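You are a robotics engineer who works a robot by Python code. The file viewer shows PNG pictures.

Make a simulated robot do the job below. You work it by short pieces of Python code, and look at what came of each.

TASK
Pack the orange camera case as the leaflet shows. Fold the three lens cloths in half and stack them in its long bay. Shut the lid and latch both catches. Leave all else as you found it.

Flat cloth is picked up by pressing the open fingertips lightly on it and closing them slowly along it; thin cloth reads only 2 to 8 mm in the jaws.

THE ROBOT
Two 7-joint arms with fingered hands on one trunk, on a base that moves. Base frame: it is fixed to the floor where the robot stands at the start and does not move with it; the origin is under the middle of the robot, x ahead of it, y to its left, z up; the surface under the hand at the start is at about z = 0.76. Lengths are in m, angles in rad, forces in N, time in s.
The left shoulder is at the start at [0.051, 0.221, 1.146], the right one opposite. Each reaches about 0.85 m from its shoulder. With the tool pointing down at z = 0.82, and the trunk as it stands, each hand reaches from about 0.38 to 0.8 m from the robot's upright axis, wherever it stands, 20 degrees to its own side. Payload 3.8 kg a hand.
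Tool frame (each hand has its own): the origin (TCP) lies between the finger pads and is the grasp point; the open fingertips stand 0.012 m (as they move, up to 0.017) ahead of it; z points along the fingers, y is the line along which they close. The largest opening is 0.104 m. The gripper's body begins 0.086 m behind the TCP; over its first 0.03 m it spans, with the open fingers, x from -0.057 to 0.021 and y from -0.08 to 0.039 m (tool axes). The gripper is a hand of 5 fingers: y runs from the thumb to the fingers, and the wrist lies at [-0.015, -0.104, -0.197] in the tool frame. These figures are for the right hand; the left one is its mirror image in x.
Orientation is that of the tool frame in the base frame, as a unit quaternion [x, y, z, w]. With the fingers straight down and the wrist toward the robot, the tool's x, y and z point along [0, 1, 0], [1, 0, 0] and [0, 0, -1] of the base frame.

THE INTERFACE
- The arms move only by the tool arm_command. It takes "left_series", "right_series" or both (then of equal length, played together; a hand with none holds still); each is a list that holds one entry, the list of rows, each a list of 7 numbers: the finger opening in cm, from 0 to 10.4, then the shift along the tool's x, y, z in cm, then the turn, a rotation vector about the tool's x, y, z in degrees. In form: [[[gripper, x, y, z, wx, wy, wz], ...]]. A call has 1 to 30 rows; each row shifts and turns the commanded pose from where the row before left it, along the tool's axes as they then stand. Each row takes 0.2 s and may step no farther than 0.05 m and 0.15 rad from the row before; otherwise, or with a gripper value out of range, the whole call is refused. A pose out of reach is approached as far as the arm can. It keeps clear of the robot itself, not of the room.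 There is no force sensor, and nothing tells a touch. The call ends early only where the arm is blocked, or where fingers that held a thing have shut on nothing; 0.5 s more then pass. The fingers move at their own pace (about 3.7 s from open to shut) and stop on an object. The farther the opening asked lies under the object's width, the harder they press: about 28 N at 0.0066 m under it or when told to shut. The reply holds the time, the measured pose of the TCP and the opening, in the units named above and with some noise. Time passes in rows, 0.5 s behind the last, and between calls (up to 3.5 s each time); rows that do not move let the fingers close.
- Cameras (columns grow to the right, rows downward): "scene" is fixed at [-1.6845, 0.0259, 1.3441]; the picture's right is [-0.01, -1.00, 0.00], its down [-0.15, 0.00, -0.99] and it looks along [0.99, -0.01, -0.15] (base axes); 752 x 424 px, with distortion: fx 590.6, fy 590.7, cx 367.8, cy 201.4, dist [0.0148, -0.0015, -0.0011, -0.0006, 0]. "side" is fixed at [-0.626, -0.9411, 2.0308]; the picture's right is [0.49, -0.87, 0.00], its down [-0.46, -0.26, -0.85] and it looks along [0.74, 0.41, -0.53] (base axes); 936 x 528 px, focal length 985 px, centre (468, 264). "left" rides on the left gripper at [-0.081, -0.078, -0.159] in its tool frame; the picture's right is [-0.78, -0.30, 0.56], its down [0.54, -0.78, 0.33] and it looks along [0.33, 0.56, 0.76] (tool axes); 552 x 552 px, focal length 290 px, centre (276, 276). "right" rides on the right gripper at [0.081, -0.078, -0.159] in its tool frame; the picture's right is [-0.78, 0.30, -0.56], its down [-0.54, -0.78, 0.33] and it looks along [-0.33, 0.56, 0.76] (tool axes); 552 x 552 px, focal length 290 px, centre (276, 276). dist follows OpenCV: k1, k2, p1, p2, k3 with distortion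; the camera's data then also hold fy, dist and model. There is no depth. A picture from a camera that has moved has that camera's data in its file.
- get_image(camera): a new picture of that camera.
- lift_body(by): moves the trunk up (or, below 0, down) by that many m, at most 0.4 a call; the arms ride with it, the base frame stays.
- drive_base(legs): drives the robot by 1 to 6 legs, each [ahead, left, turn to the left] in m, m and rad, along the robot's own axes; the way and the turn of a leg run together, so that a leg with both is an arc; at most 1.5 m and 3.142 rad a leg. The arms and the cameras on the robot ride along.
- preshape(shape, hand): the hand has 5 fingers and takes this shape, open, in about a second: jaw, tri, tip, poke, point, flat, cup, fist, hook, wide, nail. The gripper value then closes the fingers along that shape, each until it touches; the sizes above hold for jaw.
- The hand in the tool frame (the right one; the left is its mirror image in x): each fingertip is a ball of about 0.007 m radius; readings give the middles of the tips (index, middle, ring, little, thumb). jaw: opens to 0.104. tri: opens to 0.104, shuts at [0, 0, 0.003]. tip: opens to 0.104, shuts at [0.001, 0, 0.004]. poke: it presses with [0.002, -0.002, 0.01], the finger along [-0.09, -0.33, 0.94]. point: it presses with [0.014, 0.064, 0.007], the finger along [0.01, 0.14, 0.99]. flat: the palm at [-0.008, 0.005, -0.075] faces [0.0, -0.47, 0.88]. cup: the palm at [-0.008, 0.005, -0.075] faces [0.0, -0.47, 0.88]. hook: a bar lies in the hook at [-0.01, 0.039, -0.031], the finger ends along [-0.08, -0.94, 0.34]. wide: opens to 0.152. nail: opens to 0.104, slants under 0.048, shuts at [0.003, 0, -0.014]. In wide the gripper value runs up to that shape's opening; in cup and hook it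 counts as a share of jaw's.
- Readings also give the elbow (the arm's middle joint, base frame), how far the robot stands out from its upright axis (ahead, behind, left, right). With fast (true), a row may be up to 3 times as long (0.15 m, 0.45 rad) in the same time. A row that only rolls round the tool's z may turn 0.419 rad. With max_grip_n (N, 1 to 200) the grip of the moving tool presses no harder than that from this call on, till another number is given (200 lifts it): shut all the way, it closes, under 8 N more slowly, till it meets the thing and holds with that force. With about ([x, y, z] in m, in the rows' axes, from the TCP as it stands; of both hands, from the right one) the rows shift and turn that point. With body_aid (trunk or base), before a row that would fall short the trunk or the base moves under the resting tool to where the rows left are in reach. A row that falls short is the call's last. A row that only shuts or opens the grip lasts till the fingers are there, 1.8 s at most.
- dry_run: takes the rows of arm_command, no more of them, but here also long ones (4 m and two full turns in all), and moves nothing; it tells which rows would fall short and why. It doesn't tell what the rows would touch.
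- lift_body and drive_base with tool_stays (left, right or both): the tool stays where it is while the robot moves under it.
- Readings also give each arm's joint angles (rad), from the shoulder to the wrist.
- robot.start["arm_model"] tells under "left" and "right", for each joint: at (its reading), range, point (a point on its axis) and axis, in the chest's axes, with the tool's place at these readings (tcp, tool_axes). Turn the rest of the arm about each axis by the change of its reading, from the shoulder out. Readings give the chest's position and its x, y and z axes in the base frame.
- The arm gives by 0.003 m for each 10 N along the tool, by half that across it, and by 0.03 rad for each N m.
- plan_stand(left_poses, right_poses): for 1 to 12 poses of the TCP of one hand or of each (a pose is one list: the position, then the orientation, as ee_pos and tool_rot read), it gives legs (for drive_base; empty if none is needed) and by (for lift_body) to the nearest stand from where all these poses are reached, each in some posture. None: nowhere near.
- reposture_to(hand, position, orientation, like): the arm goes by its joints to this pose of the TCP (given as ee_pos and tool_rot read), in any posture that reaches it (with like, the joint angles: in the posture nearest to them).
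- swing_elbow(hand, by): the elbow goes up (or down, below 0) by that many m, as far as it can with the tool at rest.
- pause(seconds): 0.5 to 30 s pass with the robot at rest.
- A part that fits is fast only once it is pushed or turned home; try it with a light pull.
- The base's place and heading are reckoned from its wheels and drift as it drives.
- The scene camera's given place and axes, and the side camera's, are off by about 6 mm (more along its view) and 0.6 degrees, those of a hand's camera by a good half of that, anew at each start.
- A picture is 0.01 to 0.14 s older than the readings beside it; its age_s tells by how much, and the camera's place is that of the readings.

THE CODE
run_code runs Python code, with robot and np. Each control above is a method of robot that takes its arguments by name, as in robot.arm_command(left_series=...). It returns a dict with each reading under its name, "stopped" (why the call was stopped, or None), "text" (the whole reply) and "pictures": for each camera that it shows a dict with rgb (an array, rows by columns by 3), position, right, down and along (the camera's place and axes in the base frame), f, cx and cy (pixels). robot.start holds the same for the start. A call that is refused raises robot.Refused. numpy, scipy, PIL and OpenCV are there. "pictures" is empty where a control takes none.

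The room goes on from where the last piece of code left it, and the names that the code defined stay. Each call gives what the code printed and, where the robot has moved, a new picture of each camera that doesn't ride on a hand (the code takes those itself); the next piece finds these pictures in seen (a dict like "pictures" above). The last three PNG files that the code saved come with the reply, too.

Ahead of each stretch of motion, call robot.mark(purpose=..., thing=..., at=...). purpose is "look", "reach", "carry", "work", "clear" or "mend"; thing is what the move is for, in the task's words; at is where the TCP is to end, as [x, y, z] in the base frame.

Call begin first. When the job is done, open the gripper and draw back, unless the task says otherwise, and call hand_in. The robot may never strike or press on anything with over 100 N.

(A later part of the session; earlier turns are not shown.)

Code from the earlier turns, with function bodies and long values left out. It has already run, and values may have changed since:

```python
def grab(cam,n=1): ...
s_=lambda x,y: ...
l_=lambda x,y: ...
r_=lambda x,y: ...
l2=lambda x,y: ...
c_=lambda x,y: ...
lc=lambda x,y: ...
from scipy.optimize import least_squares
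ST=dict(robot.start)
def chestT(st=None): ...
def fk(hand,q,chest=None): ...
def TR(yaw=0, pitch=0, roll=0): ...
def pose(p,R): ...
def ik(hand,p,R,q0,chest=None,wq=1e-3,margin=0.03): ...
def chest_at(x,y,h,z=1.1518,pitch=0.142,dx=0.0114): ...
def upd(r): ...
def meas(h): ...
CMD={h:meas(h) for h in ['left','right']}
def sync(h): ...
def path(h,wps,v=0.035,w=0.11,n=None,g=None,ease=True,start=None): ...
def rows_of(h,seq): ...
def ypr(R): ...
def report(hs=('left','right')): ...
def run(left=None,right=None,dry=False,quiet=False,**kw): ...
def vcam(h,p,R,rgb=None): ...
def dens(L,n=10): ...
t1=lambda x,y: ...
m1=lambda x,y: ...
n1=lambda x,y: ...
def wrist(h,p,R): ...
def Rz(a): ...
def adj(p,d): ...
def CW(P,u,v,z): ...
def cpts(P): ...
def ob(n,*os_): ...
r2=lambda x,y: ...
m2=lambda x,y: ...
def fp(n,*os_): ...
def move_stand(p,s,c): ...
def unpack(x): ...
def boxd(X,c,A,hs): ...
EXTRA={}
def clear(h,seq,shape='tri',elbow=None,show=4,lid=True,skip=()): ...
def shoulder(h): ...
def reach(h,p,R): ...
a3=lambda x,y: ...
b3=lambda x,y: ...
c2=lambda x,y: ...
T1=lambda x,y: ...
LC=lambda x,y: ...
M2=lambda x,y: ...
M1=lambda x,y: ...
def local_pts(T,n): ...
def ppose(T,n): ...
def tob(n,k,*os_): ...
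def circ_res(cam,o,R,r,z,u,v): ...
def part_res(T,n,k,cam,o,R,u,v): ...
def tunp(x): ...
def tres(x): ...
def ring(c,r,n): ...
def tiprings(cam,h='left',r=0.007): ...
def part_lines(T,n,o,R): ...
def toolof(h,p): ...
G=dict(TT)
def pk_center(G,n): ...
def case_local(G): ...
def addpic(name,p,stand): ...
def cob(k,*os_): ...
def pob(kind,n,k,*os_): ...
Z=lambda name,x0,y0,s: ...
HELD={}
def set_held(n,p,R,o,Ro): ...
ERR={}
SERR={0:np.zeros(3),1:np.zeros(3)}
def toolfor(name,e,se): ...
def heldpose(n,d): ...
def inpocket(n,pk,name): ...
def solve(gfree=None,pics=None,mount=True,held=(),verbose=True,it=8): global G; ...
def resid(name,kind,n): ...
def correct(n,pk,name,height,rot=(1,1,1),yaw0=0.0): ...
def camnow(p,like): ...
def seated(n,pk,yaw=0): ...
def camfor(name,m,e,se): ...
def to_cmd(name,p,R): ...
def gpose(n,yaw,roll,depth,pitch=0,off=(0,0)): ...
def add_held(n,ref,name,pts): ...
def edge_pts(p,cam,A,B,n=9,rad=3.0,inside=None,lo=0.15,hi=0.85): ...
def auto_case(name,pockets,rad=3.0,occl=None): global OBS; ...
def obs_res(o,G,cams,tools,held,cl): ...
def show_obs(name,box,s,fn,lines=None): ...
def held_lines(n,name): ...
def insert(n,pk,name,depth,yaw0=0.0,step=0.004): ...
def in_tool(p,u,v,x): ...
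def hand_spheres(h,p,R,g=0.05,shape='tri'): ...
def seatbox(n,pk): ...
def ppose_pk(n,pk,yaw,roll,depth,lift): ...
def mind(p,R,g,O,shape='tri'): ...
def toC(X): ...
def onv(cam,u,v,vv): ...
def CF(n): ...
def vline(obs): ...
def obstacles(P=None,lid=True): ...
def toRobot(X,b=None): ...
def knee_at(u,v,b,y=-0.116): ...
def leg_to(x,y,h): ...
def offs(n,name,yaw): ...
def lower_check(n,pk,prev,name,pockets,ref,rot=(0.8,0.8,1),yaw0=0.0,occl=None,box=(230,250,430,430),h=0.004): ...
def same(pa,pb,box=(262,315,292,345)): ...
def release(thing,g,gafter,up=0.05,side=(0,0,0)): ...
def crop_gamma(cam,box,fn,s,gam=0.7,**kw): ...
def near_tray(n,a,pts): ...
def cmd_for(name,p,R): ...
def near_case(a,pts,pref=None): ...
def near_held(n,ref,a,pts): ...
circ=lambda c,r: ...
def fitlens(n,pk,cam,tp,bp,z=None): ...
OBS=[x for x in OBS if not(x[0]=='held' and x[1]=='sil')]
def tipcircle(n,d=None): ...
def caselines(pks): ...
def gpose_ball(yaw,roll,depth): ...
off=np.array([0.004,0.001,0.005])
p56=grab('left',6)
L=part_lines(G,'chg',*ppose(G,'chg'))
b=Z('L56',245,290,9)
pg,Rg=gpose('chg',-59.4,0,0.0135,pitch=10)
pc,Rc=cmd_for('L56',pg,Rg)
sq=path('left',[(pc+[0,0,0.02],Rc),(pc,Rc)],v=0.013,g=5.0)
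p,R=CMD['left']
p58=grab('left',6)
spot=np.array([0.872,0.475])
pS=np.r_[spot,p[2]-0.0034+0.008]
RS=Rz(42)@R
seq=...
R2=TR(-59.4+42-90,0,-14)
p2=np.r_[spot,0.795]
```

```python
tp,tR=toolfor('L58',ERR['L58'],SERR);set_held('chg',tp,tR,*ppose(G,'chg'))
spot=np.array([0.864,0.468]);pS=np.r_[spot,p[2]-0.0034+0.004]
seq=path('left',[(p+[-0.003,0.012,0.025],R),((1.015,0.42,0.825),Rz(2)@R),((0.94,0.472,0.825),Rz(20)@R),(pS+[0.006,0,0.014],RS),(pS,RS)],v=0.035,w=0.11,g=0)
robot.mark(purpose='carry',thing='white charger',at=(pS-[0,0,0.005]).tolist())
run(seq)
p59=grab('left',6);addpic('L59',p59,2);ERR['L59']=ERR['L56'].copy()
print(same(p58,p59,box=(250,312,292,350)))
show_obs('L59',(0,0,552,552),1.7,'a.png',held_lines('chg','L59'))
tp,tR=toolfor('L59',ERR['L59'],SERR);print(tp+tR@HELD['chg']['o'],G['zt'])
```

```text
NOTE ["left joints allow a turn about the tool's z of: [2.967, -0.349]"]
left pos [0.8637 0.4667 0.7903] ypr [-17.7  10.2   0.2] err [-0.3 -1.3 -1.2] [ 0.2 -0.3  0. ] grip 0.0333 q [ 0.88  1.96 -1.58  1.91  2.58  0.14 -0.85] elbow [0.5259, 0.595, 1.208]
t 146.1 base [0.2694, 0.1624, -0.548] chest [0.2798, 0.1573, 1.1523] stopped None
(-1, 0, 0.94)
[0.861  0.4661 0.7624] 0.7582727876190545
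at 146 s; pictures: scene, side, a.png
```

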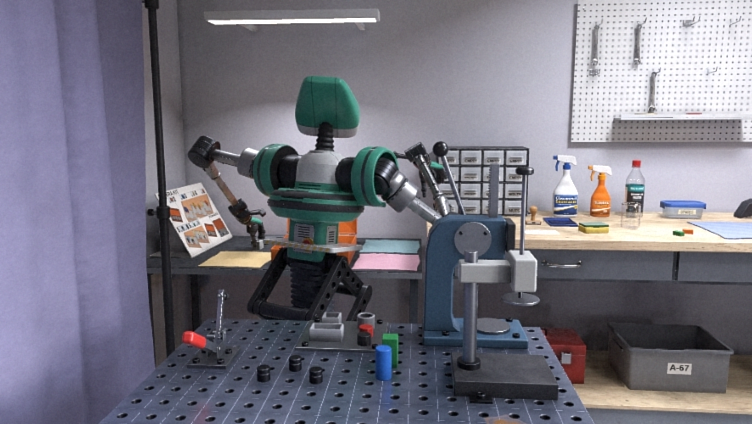

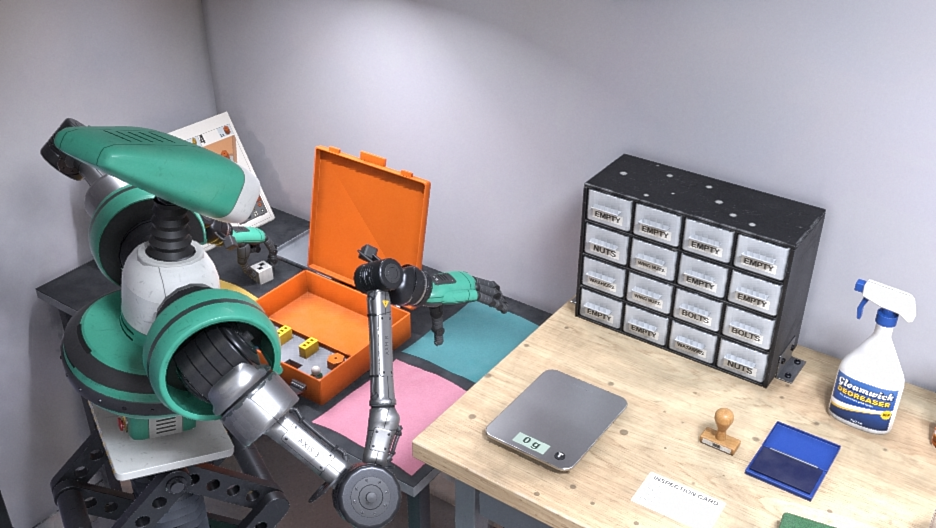

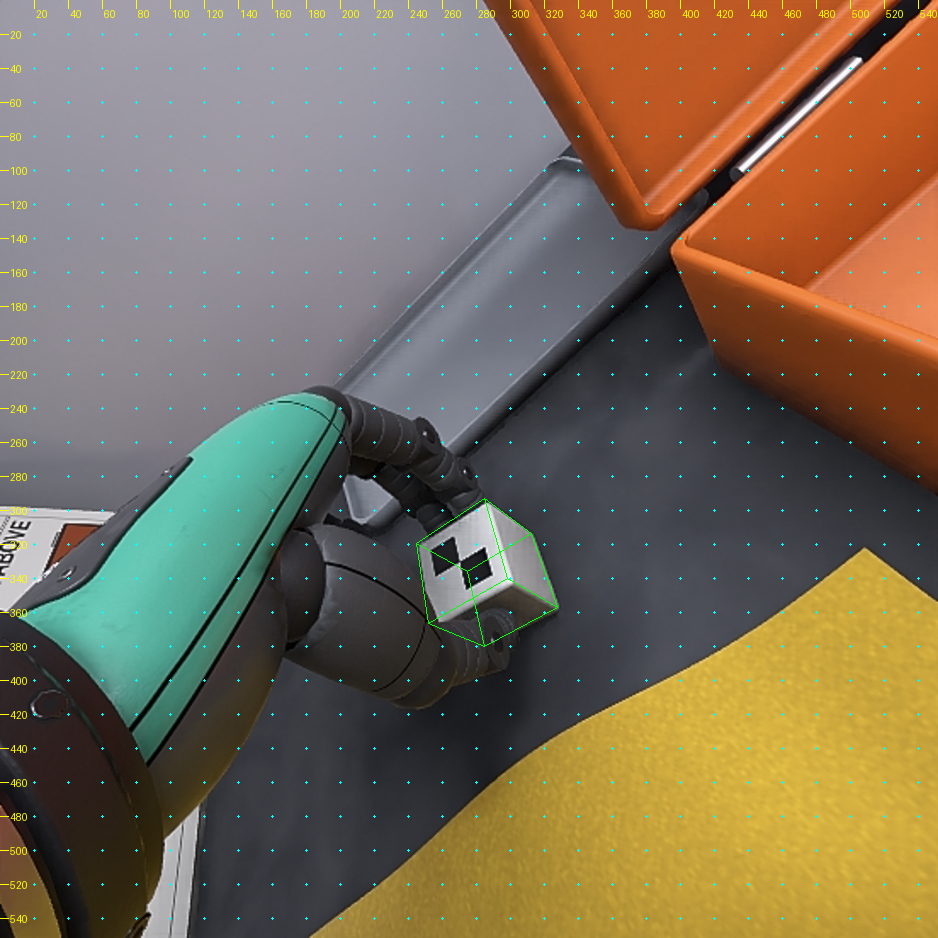

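```python
p,R=CMD['left'];pd=p+[0,0,-0.0046]
run([(p+[0,0,-0.003],R,0),(pd,R,0)])
pA=grab('left',4);print(same(p59,pA,box=(250,312,292,350)))
yaw2=-59.4+42-90
R2=TR(yaw2,0,-14);p2=np.r_[spot,0.7583+0.0353-0.0065+0.0035+0.004]
robot.mark(purpose='reach',thing='white charger',at=p2.tolist())
sq=[(pd,R,5.2),(pd+[0,0,0.004],R,5.2)]+path('left',[(pd+[0,0,0.03],Rz(-4)@R),(p2+[0,0,0.033],TR(yaw2+45,5,-7)),(p2+[0,0,0.028],R2)],start=(pd+[0,0,0.004],R),v=0.02,w=0.14,g=5.0)
run(sq)
p60=grab('left',6);addpic('L60',p60,2);ERR['L60']=ERR['L56'].copy()
tp,tR=toolfor('L59',ERR['L59'],SERR);o=tp+tR@HELD['chg']['o']
G0chg={k:G[k] for k in ['chg_x','chg_y','chg_a','zf']}
G['chg_x'],G['chg_y'],G['chg_a'],G['zf']=o[0],o[1],-59.4+42,G['zt']
L=part_lines(G,'chg',*ppose(G,'chg'))
show_obs('L60',(0,0,552,552),1.7,'a.png',L)
crop_gamma(p60,(245,290,355,400),'b.png',9,0.8,grid=10)
```

```text
NOTE ["left joints allow a turn about the tool's z of: [0.0, -0.349]"]
left pos [0.8638 0.4667 0.7882] ypr [-17.8  10.2   0.4] err [-0.2 -1.3  1.3] [ 0.2 -0.2  0.2] grip 0.0337 q [ 0.84  1.96 -1.55  1.9   2.49  0.15 -0.74] elbow [0.5299, 0.593, 1.21]
t 146.8 base [0.2694, 0.1623, -0.548] chest [0.2795, 0.1562, 1.1513] stopped None
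(1, 1, 0.98)
NOTE ["left joints allow a turn about the tool's z of: [0.698, -4.712]"]
left pos [0.8636 0.4663 0.821 ] ypr [-107.4    0.3  -13.9] err [-0.4 -1.7 -1.6] [-0.3  0.1  0. ] grip 0.0503 q [ 1.5   1.37 -1.81  0.87  2.39 -1.63 -1.88] elbow [0.6451, 0.5219, 1.1199]
t 151.4 base [0.2694, 0.1623, -0.548] chest [0.2799, 0.1567, 1.1512] stopped None
at 151 s; pictures: scene, side, a.png, b.png
```

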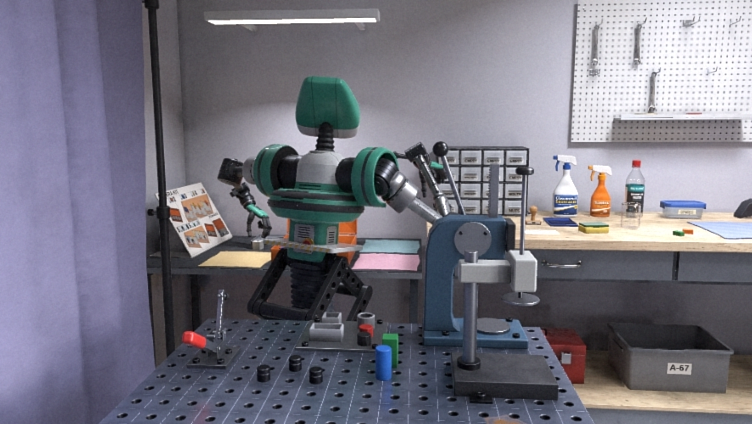

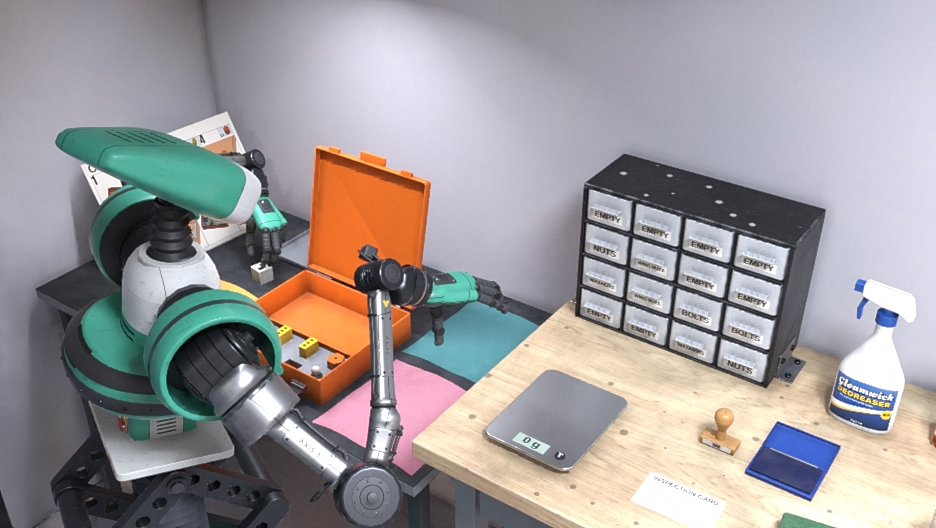

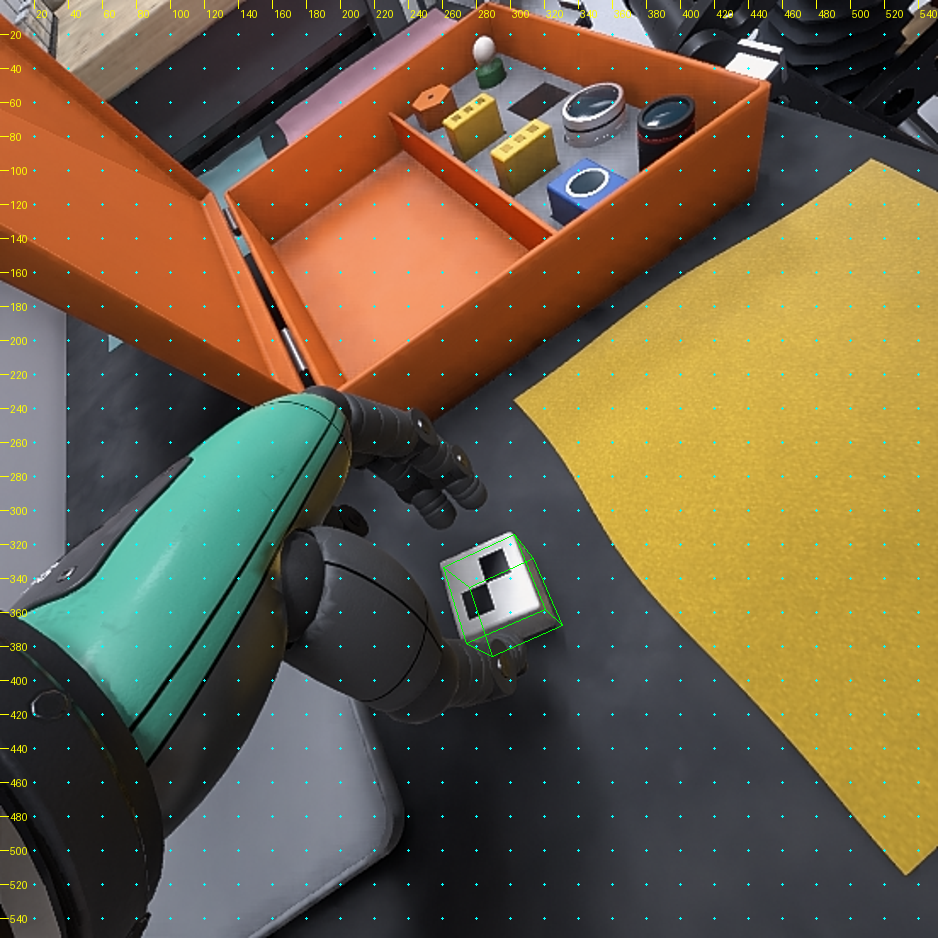

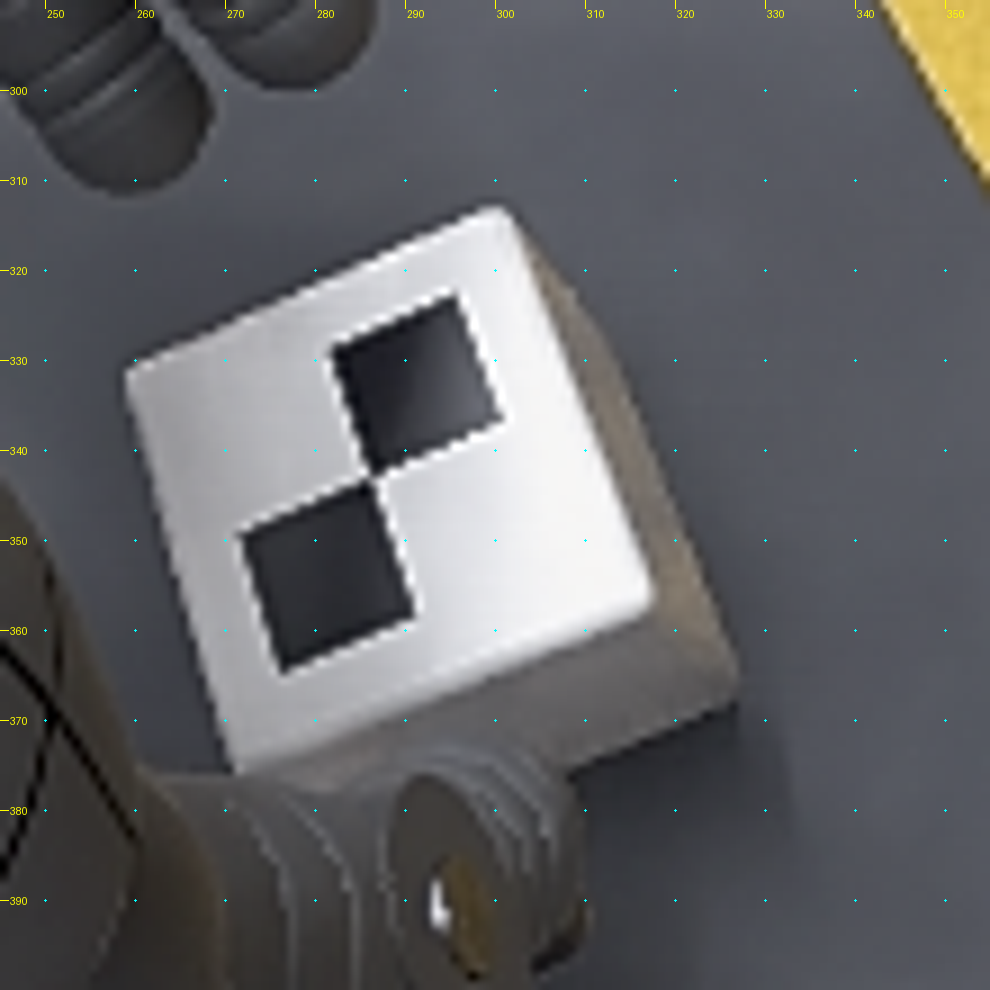

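```python
b=Z('L60',245,290,9)
OBS[:]=[o for o in OBS if not(o[0]=='tray' and o[1]=='chg')]
print(near_tray('chg',b,[(122,369),(503,199),(657,609),(743,697)]))
pob('tray','chg','c',b(375,477))
def fitpart(n,names,free=('x','y','a','z')):
    obs=[o for o in OBS if o[0]=='tray' and o[1]==n and o[3] in names];cams={m:CF(m) for m in names}
    def f(x):
        return np.concatenate([part_res(G,n,o[2],cams[o[3]],np.array([x[0],x[1],x[3]]),Rz(x[2]),o[4],o[5]) for o in obs]+[[(x[3]-zprior)/0.002*0.35]])
    s=least_squares(f,[G[n+'_x'],G[n+'_y'],G[n+'_a'],G['zf']],x_scale=[1e-3,1e-3,1,1e-3])
    G[n+'_x'],G[n+'_y'],G[n+'_a'],G['zf']=s.x;print(s.x,s.fun.round(1))
zprior=0.760
fitpart('chg',['L60'])
yaw2=G['chg_a']-90
print(offs('chg','L60',yaw2))
pg,Rg=gpose('chg',yaw2,-14,0.007);pc,Rc=cmd_for('L60',pg,Rg);print(pc,ypr(Rc),reach('left',pc,Rc))
pp,Rp=ppose_pk('chg','chg',-90,-14,0.007,0.010);print(reach('left',pp,Rp),reach('left',pp+[0,0,0.06],Rp));clear('left',[(pp,Rp,4.4)])
sq=path('left',[(pc+[0,0,0.014],Rc),(pc,Rc)],v=0.012,g=5.0)
if run(sq,dry=True):
    run(sq)
    p61=grab('left',6);addpic('L61',p61,2);ERR['L61']=ERR['L60'].copy();print(offs('chg','L61',yaw2))
    L=part_lines(G,'chg',*ppose(G,'chg'))
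    show_obs('L61',(235,280,345,390),9,'a.png',L)
    crop_gamma(p61,(235,280,345,390),'b.png',9,0.9,grid=10)
```

```text
{'BR': (258.55555555555554, 331.0), 'FR': (300.8888888888889, 312.1111111111111), 'FL': (318.0, 357.6666666666667), 'FLb': (327.55555555555554, 367.44444444444446)}
[  0.8613   0.4645 -19.3644   0.7606] [-0.  -0.2  0.2  0.3 -0.3 -0.4  0.5 -0.  -0.3  0.3  0.1]
[ 0.0009  0.0029 -0.0193]
[0.8662 0.4661 0.7964] [-109.3668    0.2645  -13.857 ] 0.597
0.29 0.263
clear: [('wF', np.float64(0.011), 'finger', 0), ('sil', np.float64(0.016), 'thumb', 0), ('grn', np.float64(0.017), 'finger', 0), ('bat2', np.float64(0.026), 'little', 0)]
DRY 4 rows: every row is in reach
NOTE ["left joints allow a turn about the tool's z of: [0.524, -4.887]"]
left pos [0.8655 0.4652 0.795 ] ypr [-109.4    0.7  -13.8] err [-0.7 -0.9 -1.4] [-0.4  0.1  0.1] grip 0.0503 q [ 1.41  1.29 -1.81  0.77  2.43 -1.62 -1.97] elbow [0.657, 0.5059, 1.1071]
t 152.6 base [0.2694, 0.1624, -0.548] chest [0.2798, 0.1567, 1.1512] stopped None
[0.0004 0.0007 0.0068]
at 153 s; pictures: scene, side, a.png, b.png
```

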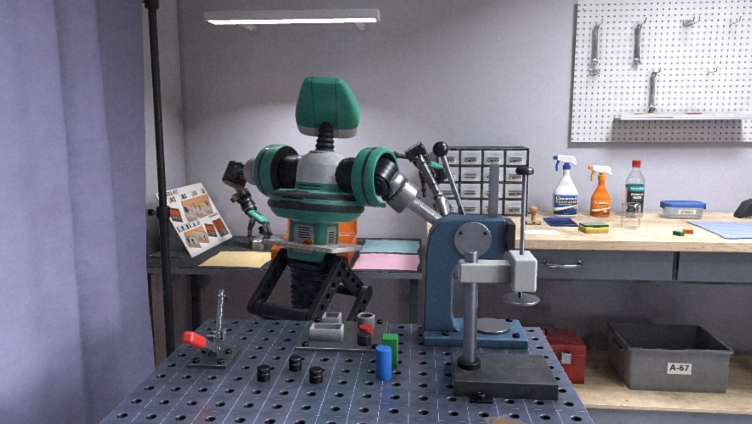

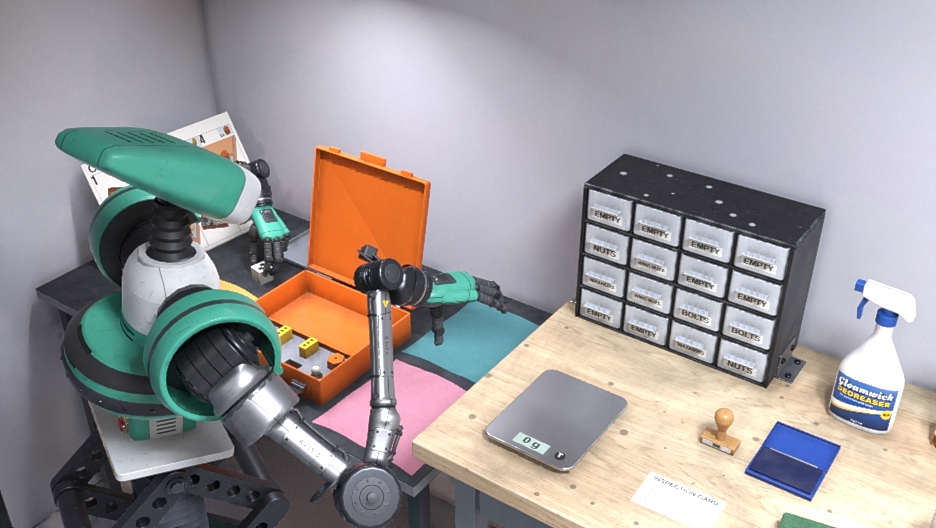

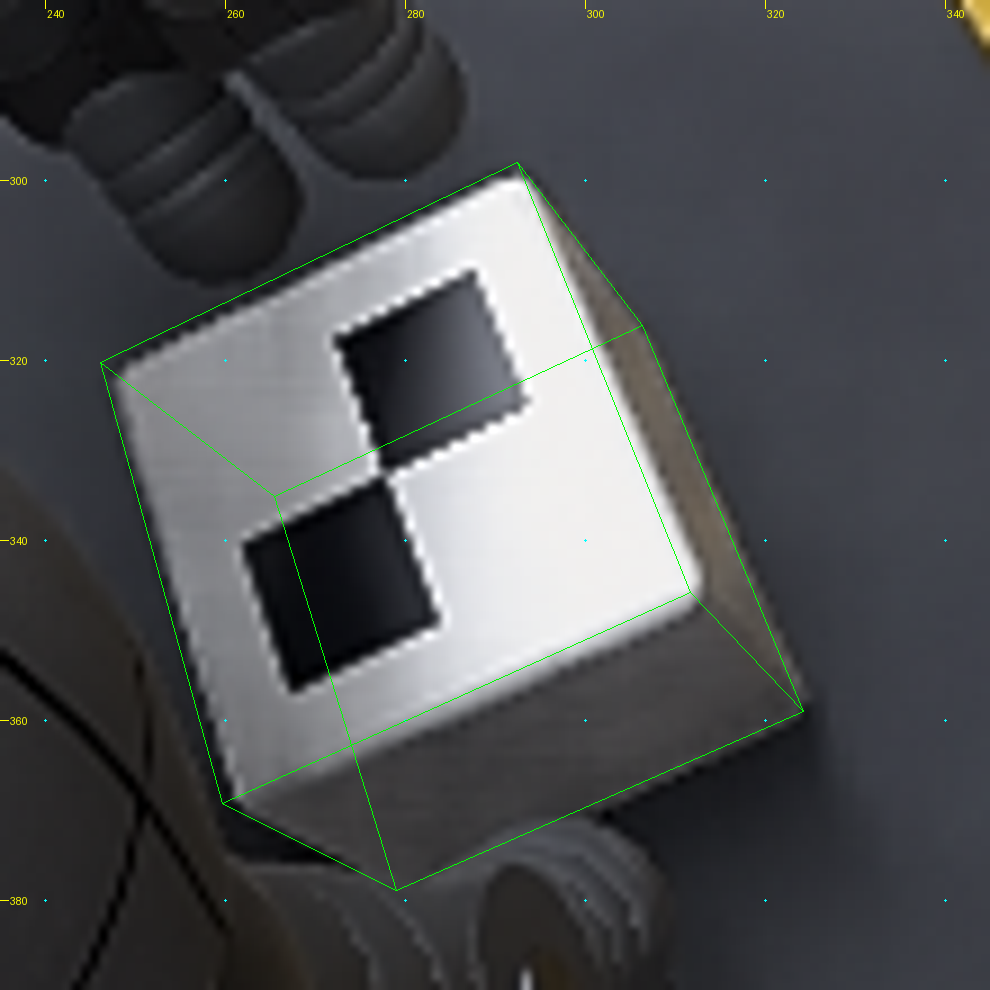

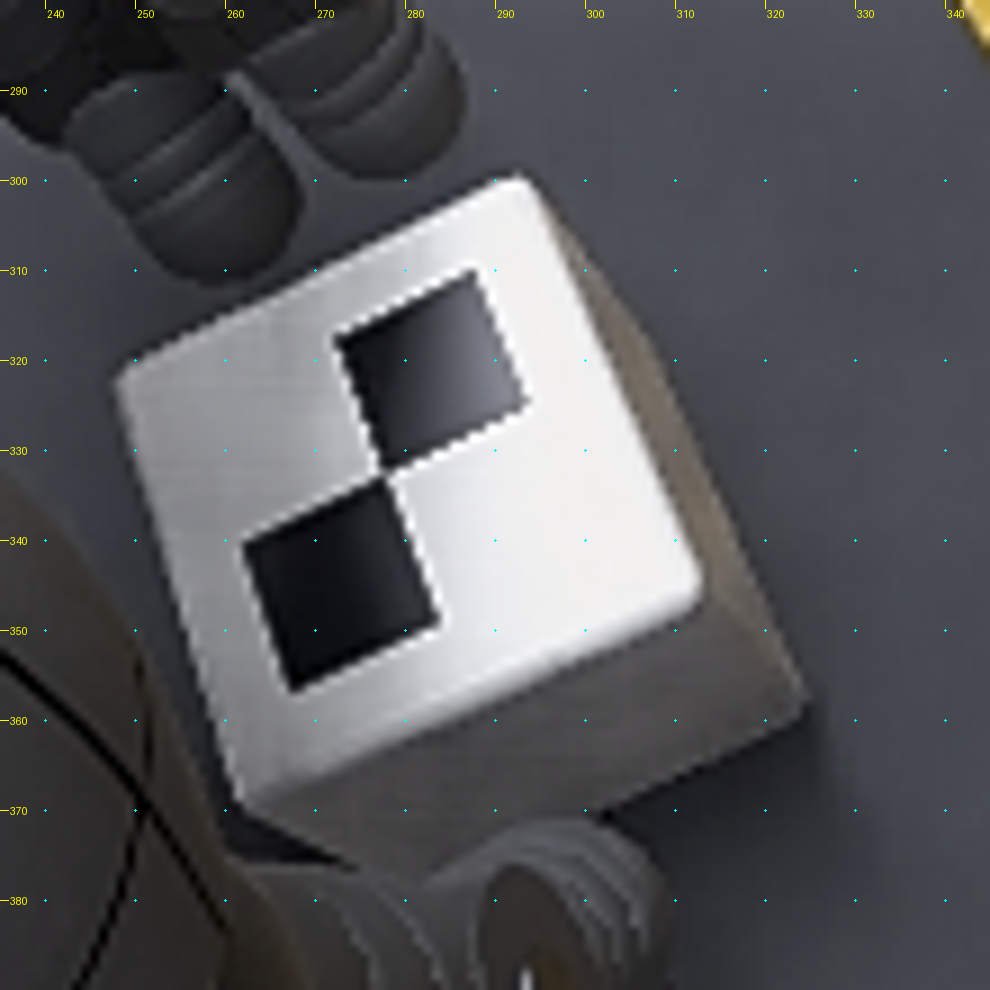

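```python
b=Z('L61',235,280,9)
print(near_tray('chg',b,[(111,373),(526,167),(707,601),(238,810),(813,706)]))
pob('tray','chg','c',b(386,474))
zprior=0.7595
fitpart('chg',['L60','L61']);print(offs('chg','L61',yaw2))
fitpart('chg',['L61']);print(offs('chg','L61',yaw2))
```

```text
{'BR': (247.33333333333334, 321.44444444444446), 'FR': (293.44444444444446, 298.55555555555554), 'FL': (313.55555555555554, 346.77777777777777), 'BL': (261.44444444444446, 370.0), 'FLb': (325.3333333333333, 358.44444444444446)}
[  0.8612   0.4645 -18.8462   0.7593] [ 0.7  0.5  0.6  0.7  0.4 -0.4  1.1 -0.1  0.4  0.6 -0.4 -0.4 -0.4  0.1 -0.9 -0.9 -0.4 -0.4 -0.4  0.5 -0.2  0.  -0. ]
[0.0004 0.0006 0.0054]
[  0.861    0.465  -18.727    0.7596] [-0.1 -0.1 -0.   0.1 -0.3 -0.7  0.1 -0.   0.2  0.7  0.2  0.2  0. ]
[0.0001 0.0003 0.0057]
at 153 s; pictures: none, as the robot has not moved
```

```python
p,R=CMD['left'];pn=p+[0,0,-0.002];Rn=Rz(0.5)@R
run([(pn,Rn,4.4),(pn,Rn,0),(pn,Rn,0)],max_grip_n=10)
p62=grab('left',6);addpic('L62',p62,2);ERR['L62']=ERR['L61'].copy()
print(ST['left_fingertips'])
show_obs('L62',(235,280,345,390),9,'a.png',part_lines(G,'chg',*ppose(G,'chg')))
tp,tR=toolfor('L62',ERR['L62'],SERR);set_held('chg',tp,tR,*ppose(G,'chg'))
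ho,hR=heldpose('chg',HELD['chg']['d']);print((np.array(ST['left_fingertips'])[[0,1,4]]-ho)@hR)
pp,Rp=ppose_pk('chg','chg',-90,-14,0.0077,0.0224+0.035);pp=pp+[0.005,-0.002,0.004]
p,R=CMD['left']
seq=path('left',[(p+[-0.008,0,0.04],R),((0.79,0.425,0.878),TR(-105,0,-14)),((0.67,0.29,0.882),TR(-98,0,-14)),(pp+[0.008,0.015,0.012],Rp),(pp,Rp)],v=0.04,w=0.11,g=0)
print(pp,[reach('left',a,b) for a,b,c in seq]);clear('left',[(a,b,3.4) for a,b,c in seq],elbow=ST['left_elbow'])
print([((a+b@ho)*1000).round().tolist() for a,b,c in seq]);run(seq,dry=True)
```

```text
NOTE ["left joints allow a turn about the tool's z of: [0.524, -4.887]"]
left pos [0.865  0.4648 0.793 ] ypr [-108.9    0.7  -13.9] err [-1.2 -1.3 -1.4] [-0.4 -0.   0.2] grip 0.032 q [ 1.41  1.29 -1.81  0.77  2.44 -1.62 -1.96] elbow [0.656, 0.506, 1.106]
t 154.5 base [0.2694, 0.1623, -0.548] chest [0.2799, 0.1567, 1.1512] stopped None
[[-0.0095, 0.0223, 0.0036], [0.0087, 0.0219, 0.0037], [0.0255, -0.0071, -0.0607], [0.0364, -0.0078, -0.0677], [-0.0001, -0.0251, 0.0028]]
[[-0.0099 -0.0225  0.0301]
 [ 0.0078 -0.0221  0.0255]
 [-0.0005  0.0249  0.0284]]
[0.6012 0.1742 0.8546] [0.589, 0.568, 0.527, 0.487, 0.452, 0.416, 0.381, 0.348, 0.32, 0.296, 0.279, 0.271, 0.272]
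clear: [('wF', np.float64(0.034), 'finger', 12), ('bat2', np.float64(0.043), 'finger', 12), ('grn', np.float64(0.044), 'finger', 12), ('wL', np.float64(0.049), 'finger', 5)]
[[863.0, 466.0, 786.0], [849.0, 463.0, 816.0], [818.0, 445.0, 838.0], [786.0, 422.0, 847.0], [759.0, 398.0, 849.0], [732.0, 369.0, 850.0], [706.0, 339.0, 850.0], [682.0, 307.0, 851.0], [660.0, 276.0, 850.0], [639.0, 242.0, 847.0], [620.0, 208.0, 841.0], [606.0, 184.0, 832.0], [601.0, 175.0, 823.0]]
DRY 13 rows: every row is in reach
at 154 s; pictures: scene, side, a.png
```

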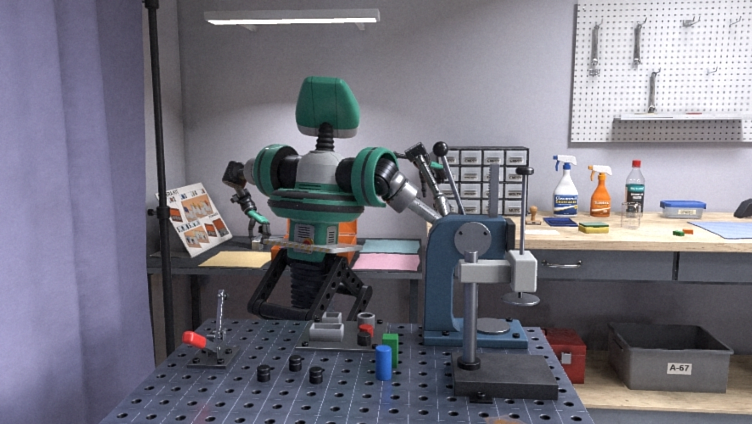

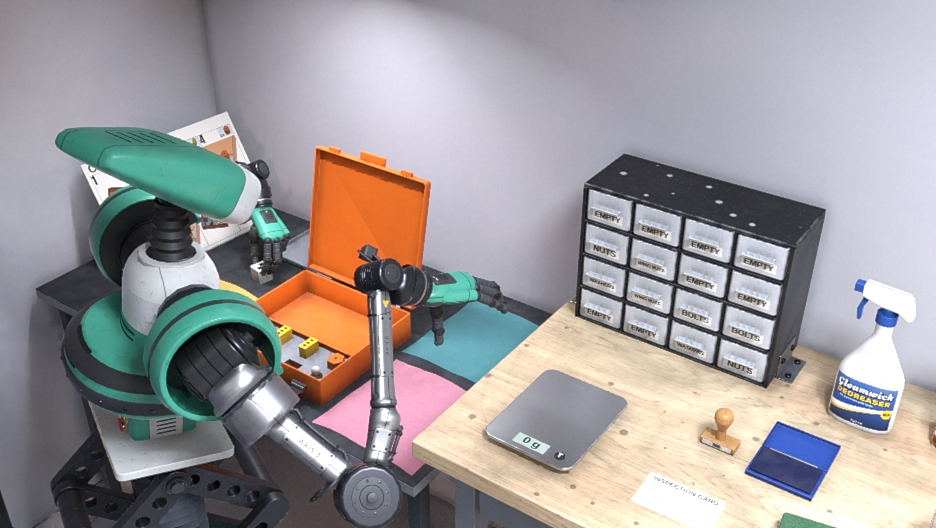

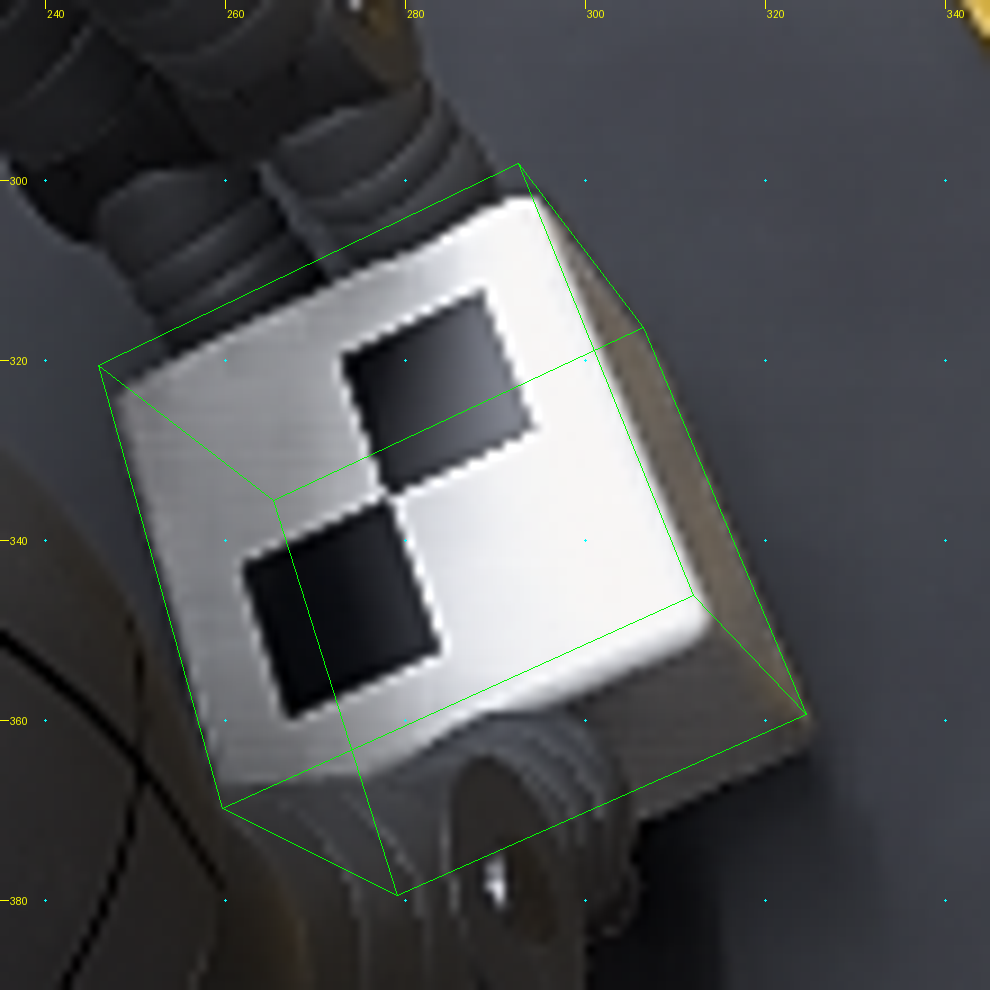

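```python
b=Z('L62',235,280,9)
print(near_tray('chg',b,[(112,394),(538,187),(717,634),(818,742)]))
pob('tray','chg','c',b(392,497))
zprior=G['zf'];fitpart('chg',['L62'])
set_held('chg',tp,tR,*ppose(G,'chg'))
ho,hR=heldpose('chg',HELD['chg']['d']);print((np.array(ST['left_fingertips'])[[0,1,4]]-ho)@hR)
robot.mark(purpose='carry',thing='white charger',at=(pp-[0,0,0.048]).tolist())
run(seq)
p63=grab('left',6);addpic('L63',p63,2)
solve(gfree=[],pics=['L43','L53','L54'],held=[],mount=False,it=4,verbose=False);ERR['L63']=ERR['L43'].copy()
print(same(p62,p63,box=(258,308,298,362)),ST['left_fingertips'])
show_obs('L63',(170,200,450,552),3,'a.png',caselines(['chg'])+seated('sil','sil')[1:]+seated('grn','grn')[1:]+held_lines('chg','L63'))
crop_gamma(p63,(235,280,365,410),'b.png',8,0.7,grid=10)
```

```text
{'BR': (247.44444444444446, 323.77777777777777), 'FR': (294.77777777777777, 300.77777777777777), 'FL': (314.6666666666667, 350.44444444444446), 'FLb': (325.8888888888889, 362.44444444444446)}
[  0.8614   0.4675 -19.0561   0.7596] [ 0.1 -0.4 -0.2  0.3 -0.5 -0.5  0.6  0.2  0.1  0.5  0. ]
[[-0.0093 -0.0251  0.03  ]
 [ 0.0083 -0.0246  0.0255]
 [-0.0002  0.0224  0.0283]]
NOTE ["left joints allow a turn about the tool's z of: [3.142, -0.175]"]
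left pos [0.6002 0.172  0.8549] ypr [-96.    0.2 -14.3] err [-1.  -2.2  0.3] [-0.1 -0.3  0.1] grip 0.032 q [ 1.51  1.64 -1.78  2.43  1.81 -0.78 -0.5 ] elbow [0.587, 0.572, 1.1402]
t 157.5 base [0.2694, 0.1623, -0.548] chest [0.2794, 0.1571, 1.1527] stopped None
(0, 0, 0.93) [[-0.0095, 0.0223, 0.0036], [0.0087, 0.0219, 0.0037], [0.025, -0.0045, -0.066], [0.0372, -0.0061, -0.0701], [-0.0001, -0.0251, 0.0028]]
at 158 s; pictures: scene, side, a.png, b.png
```

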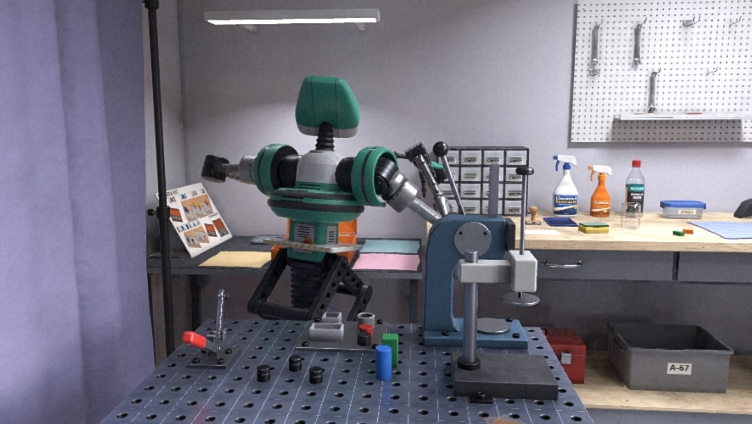

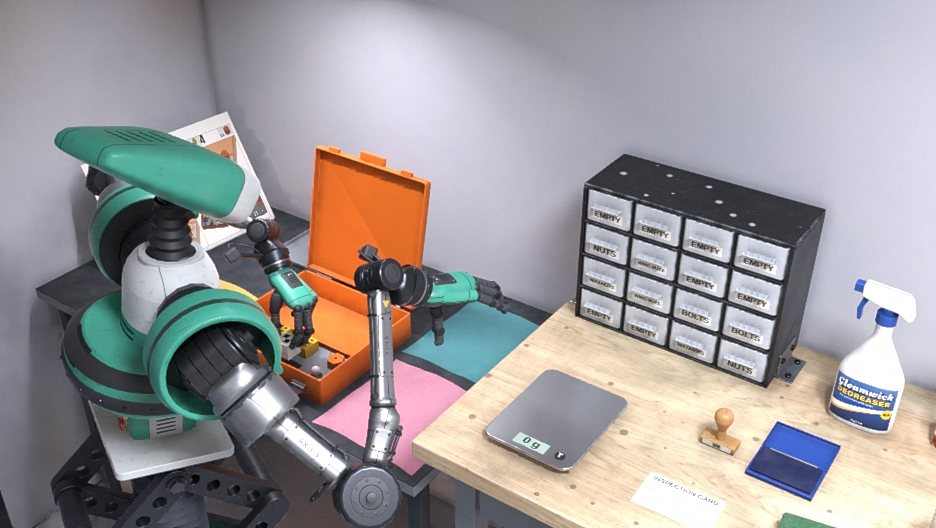

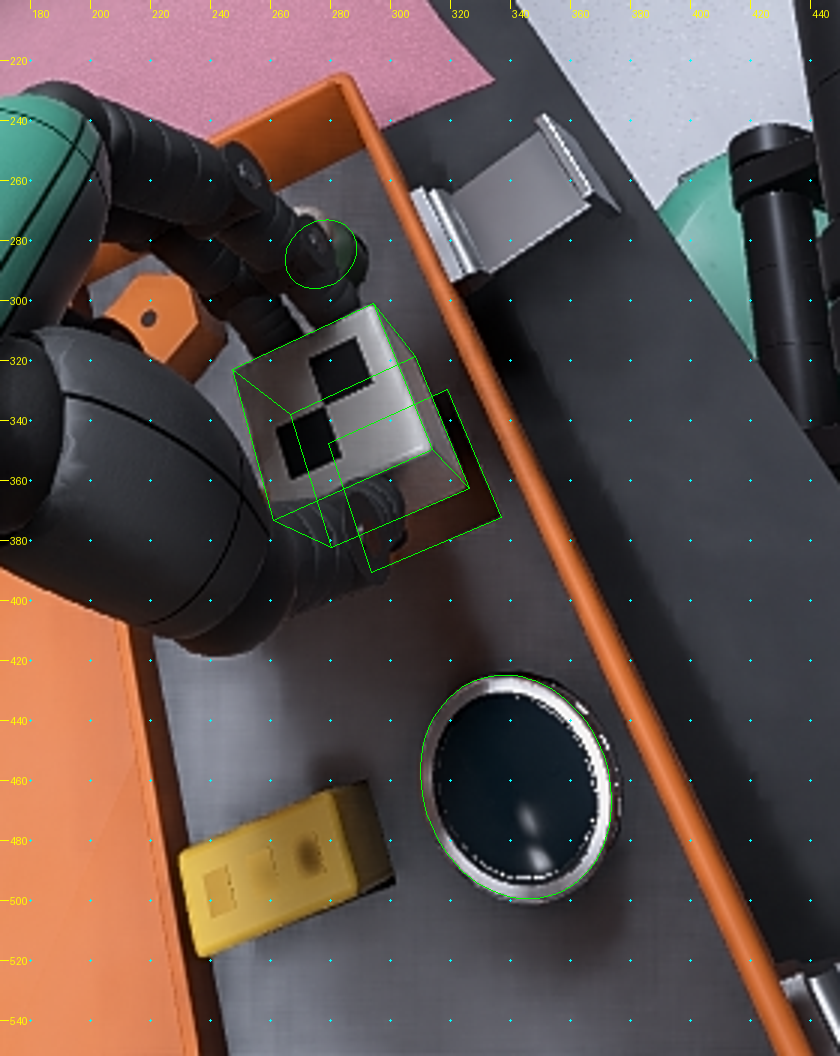

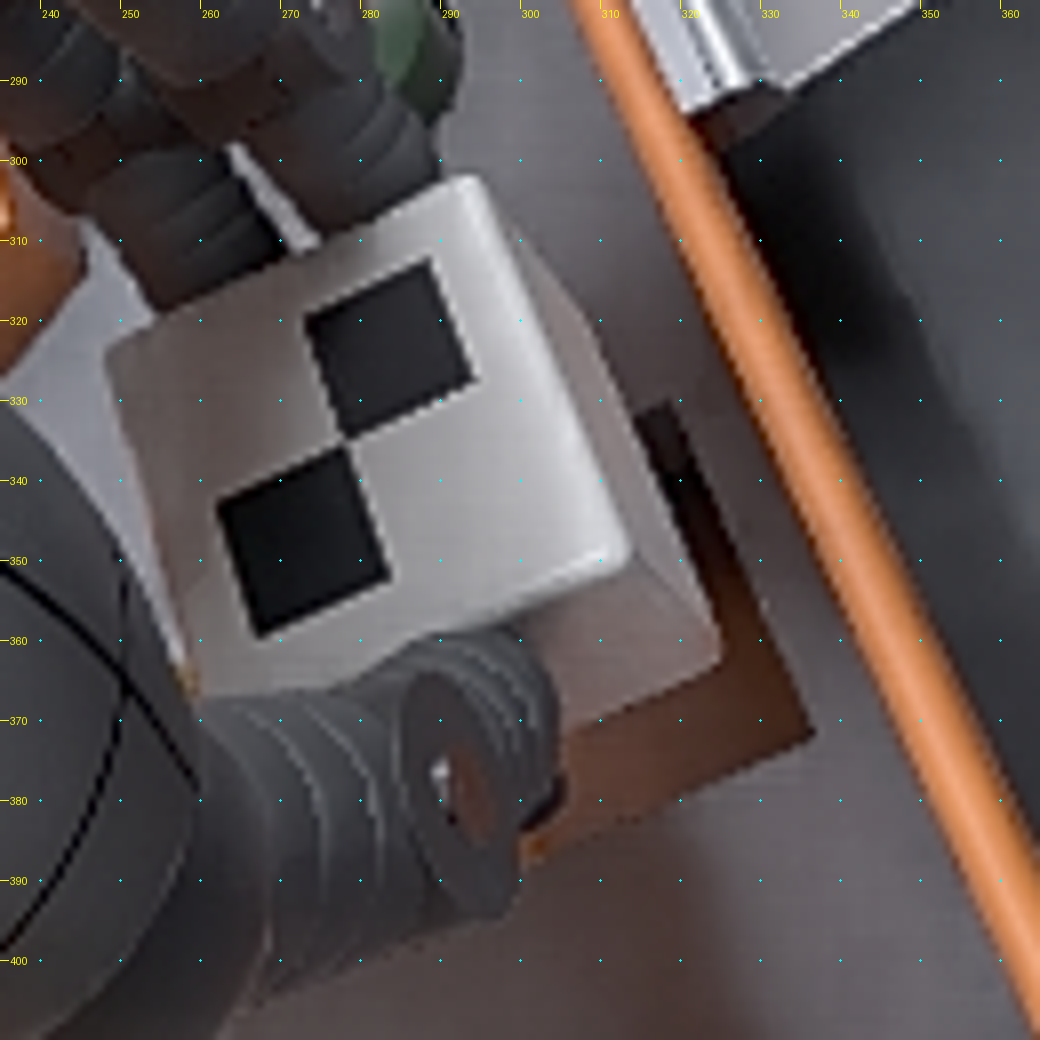

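```python
a=Z('L63',235,280,8);b=Z('L63',170,200,3)
near_case(a,[(670,399),(817,738)])
OBS.append(('edge',('chgFL','chgBL'),'e')+a(540,858))
pob('held','chg','c',a(347,440))
for k,q in dict(BR=(101,351),FR=(476,167),FL=(636,563),FLb=(724,660)).items(): pob('held','chg',k,a(*q))
solve(gfree=[],pics=['L43','L63'],held=['chg'],mount=False,it=5)
print(inpocket('chg','chg','L63'),HELD['chg']['d'])
pn,Rn=correct('chg','chg','L63',0.004,rot=(0.7,0.7,1))
run(path('left',[(pn+[0,0,0.012],Rn),(pn,Rn)],v=0.011,g=0))
p64=grab('left',8);addpic('L64',p64,2);ERR['L64']=ERR['L63'].copy()
show_obs('L64',(170,200,450,552),3,'a.png',caselines(['chg'])+seated('sil','sil')[1:]+held_lines('chg','L64'))
crop_gamma(p64,(235,280,345,390),'b.png',9,0.55,grid=10)
```

```text
['chgFR', 'chgFL']
rms 0.6 bad []
(array([0.0002, 0.0005, 0.0361]), array([-0.267 , -0.4292,  0.0368])) [-0.0122  0.0117  0.002   0.0005  0.0005  0.0001]
NOTE ["left joints allow a turn about the tool's z of: [3.142, -0.349]"]
left pos [0.6009 0.1714 0.823 ] ypr [-96.    0.3 -14.2] err [-0.4 -2.   0.5] [-0.4  0.1  0.2] grip 0.032 q [ 1.44  1.59 -1.82  2.38  1.76 -0.7  -0.54] elbow [0.5969, 0.565, 1.1343]
t 158.8 base [0.2694, 0.1623, -0.548] chest [0.2793, 0.1571, 1.1527] stopped None
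at 159 s; pictures: scene, side, a.png, b.png
```

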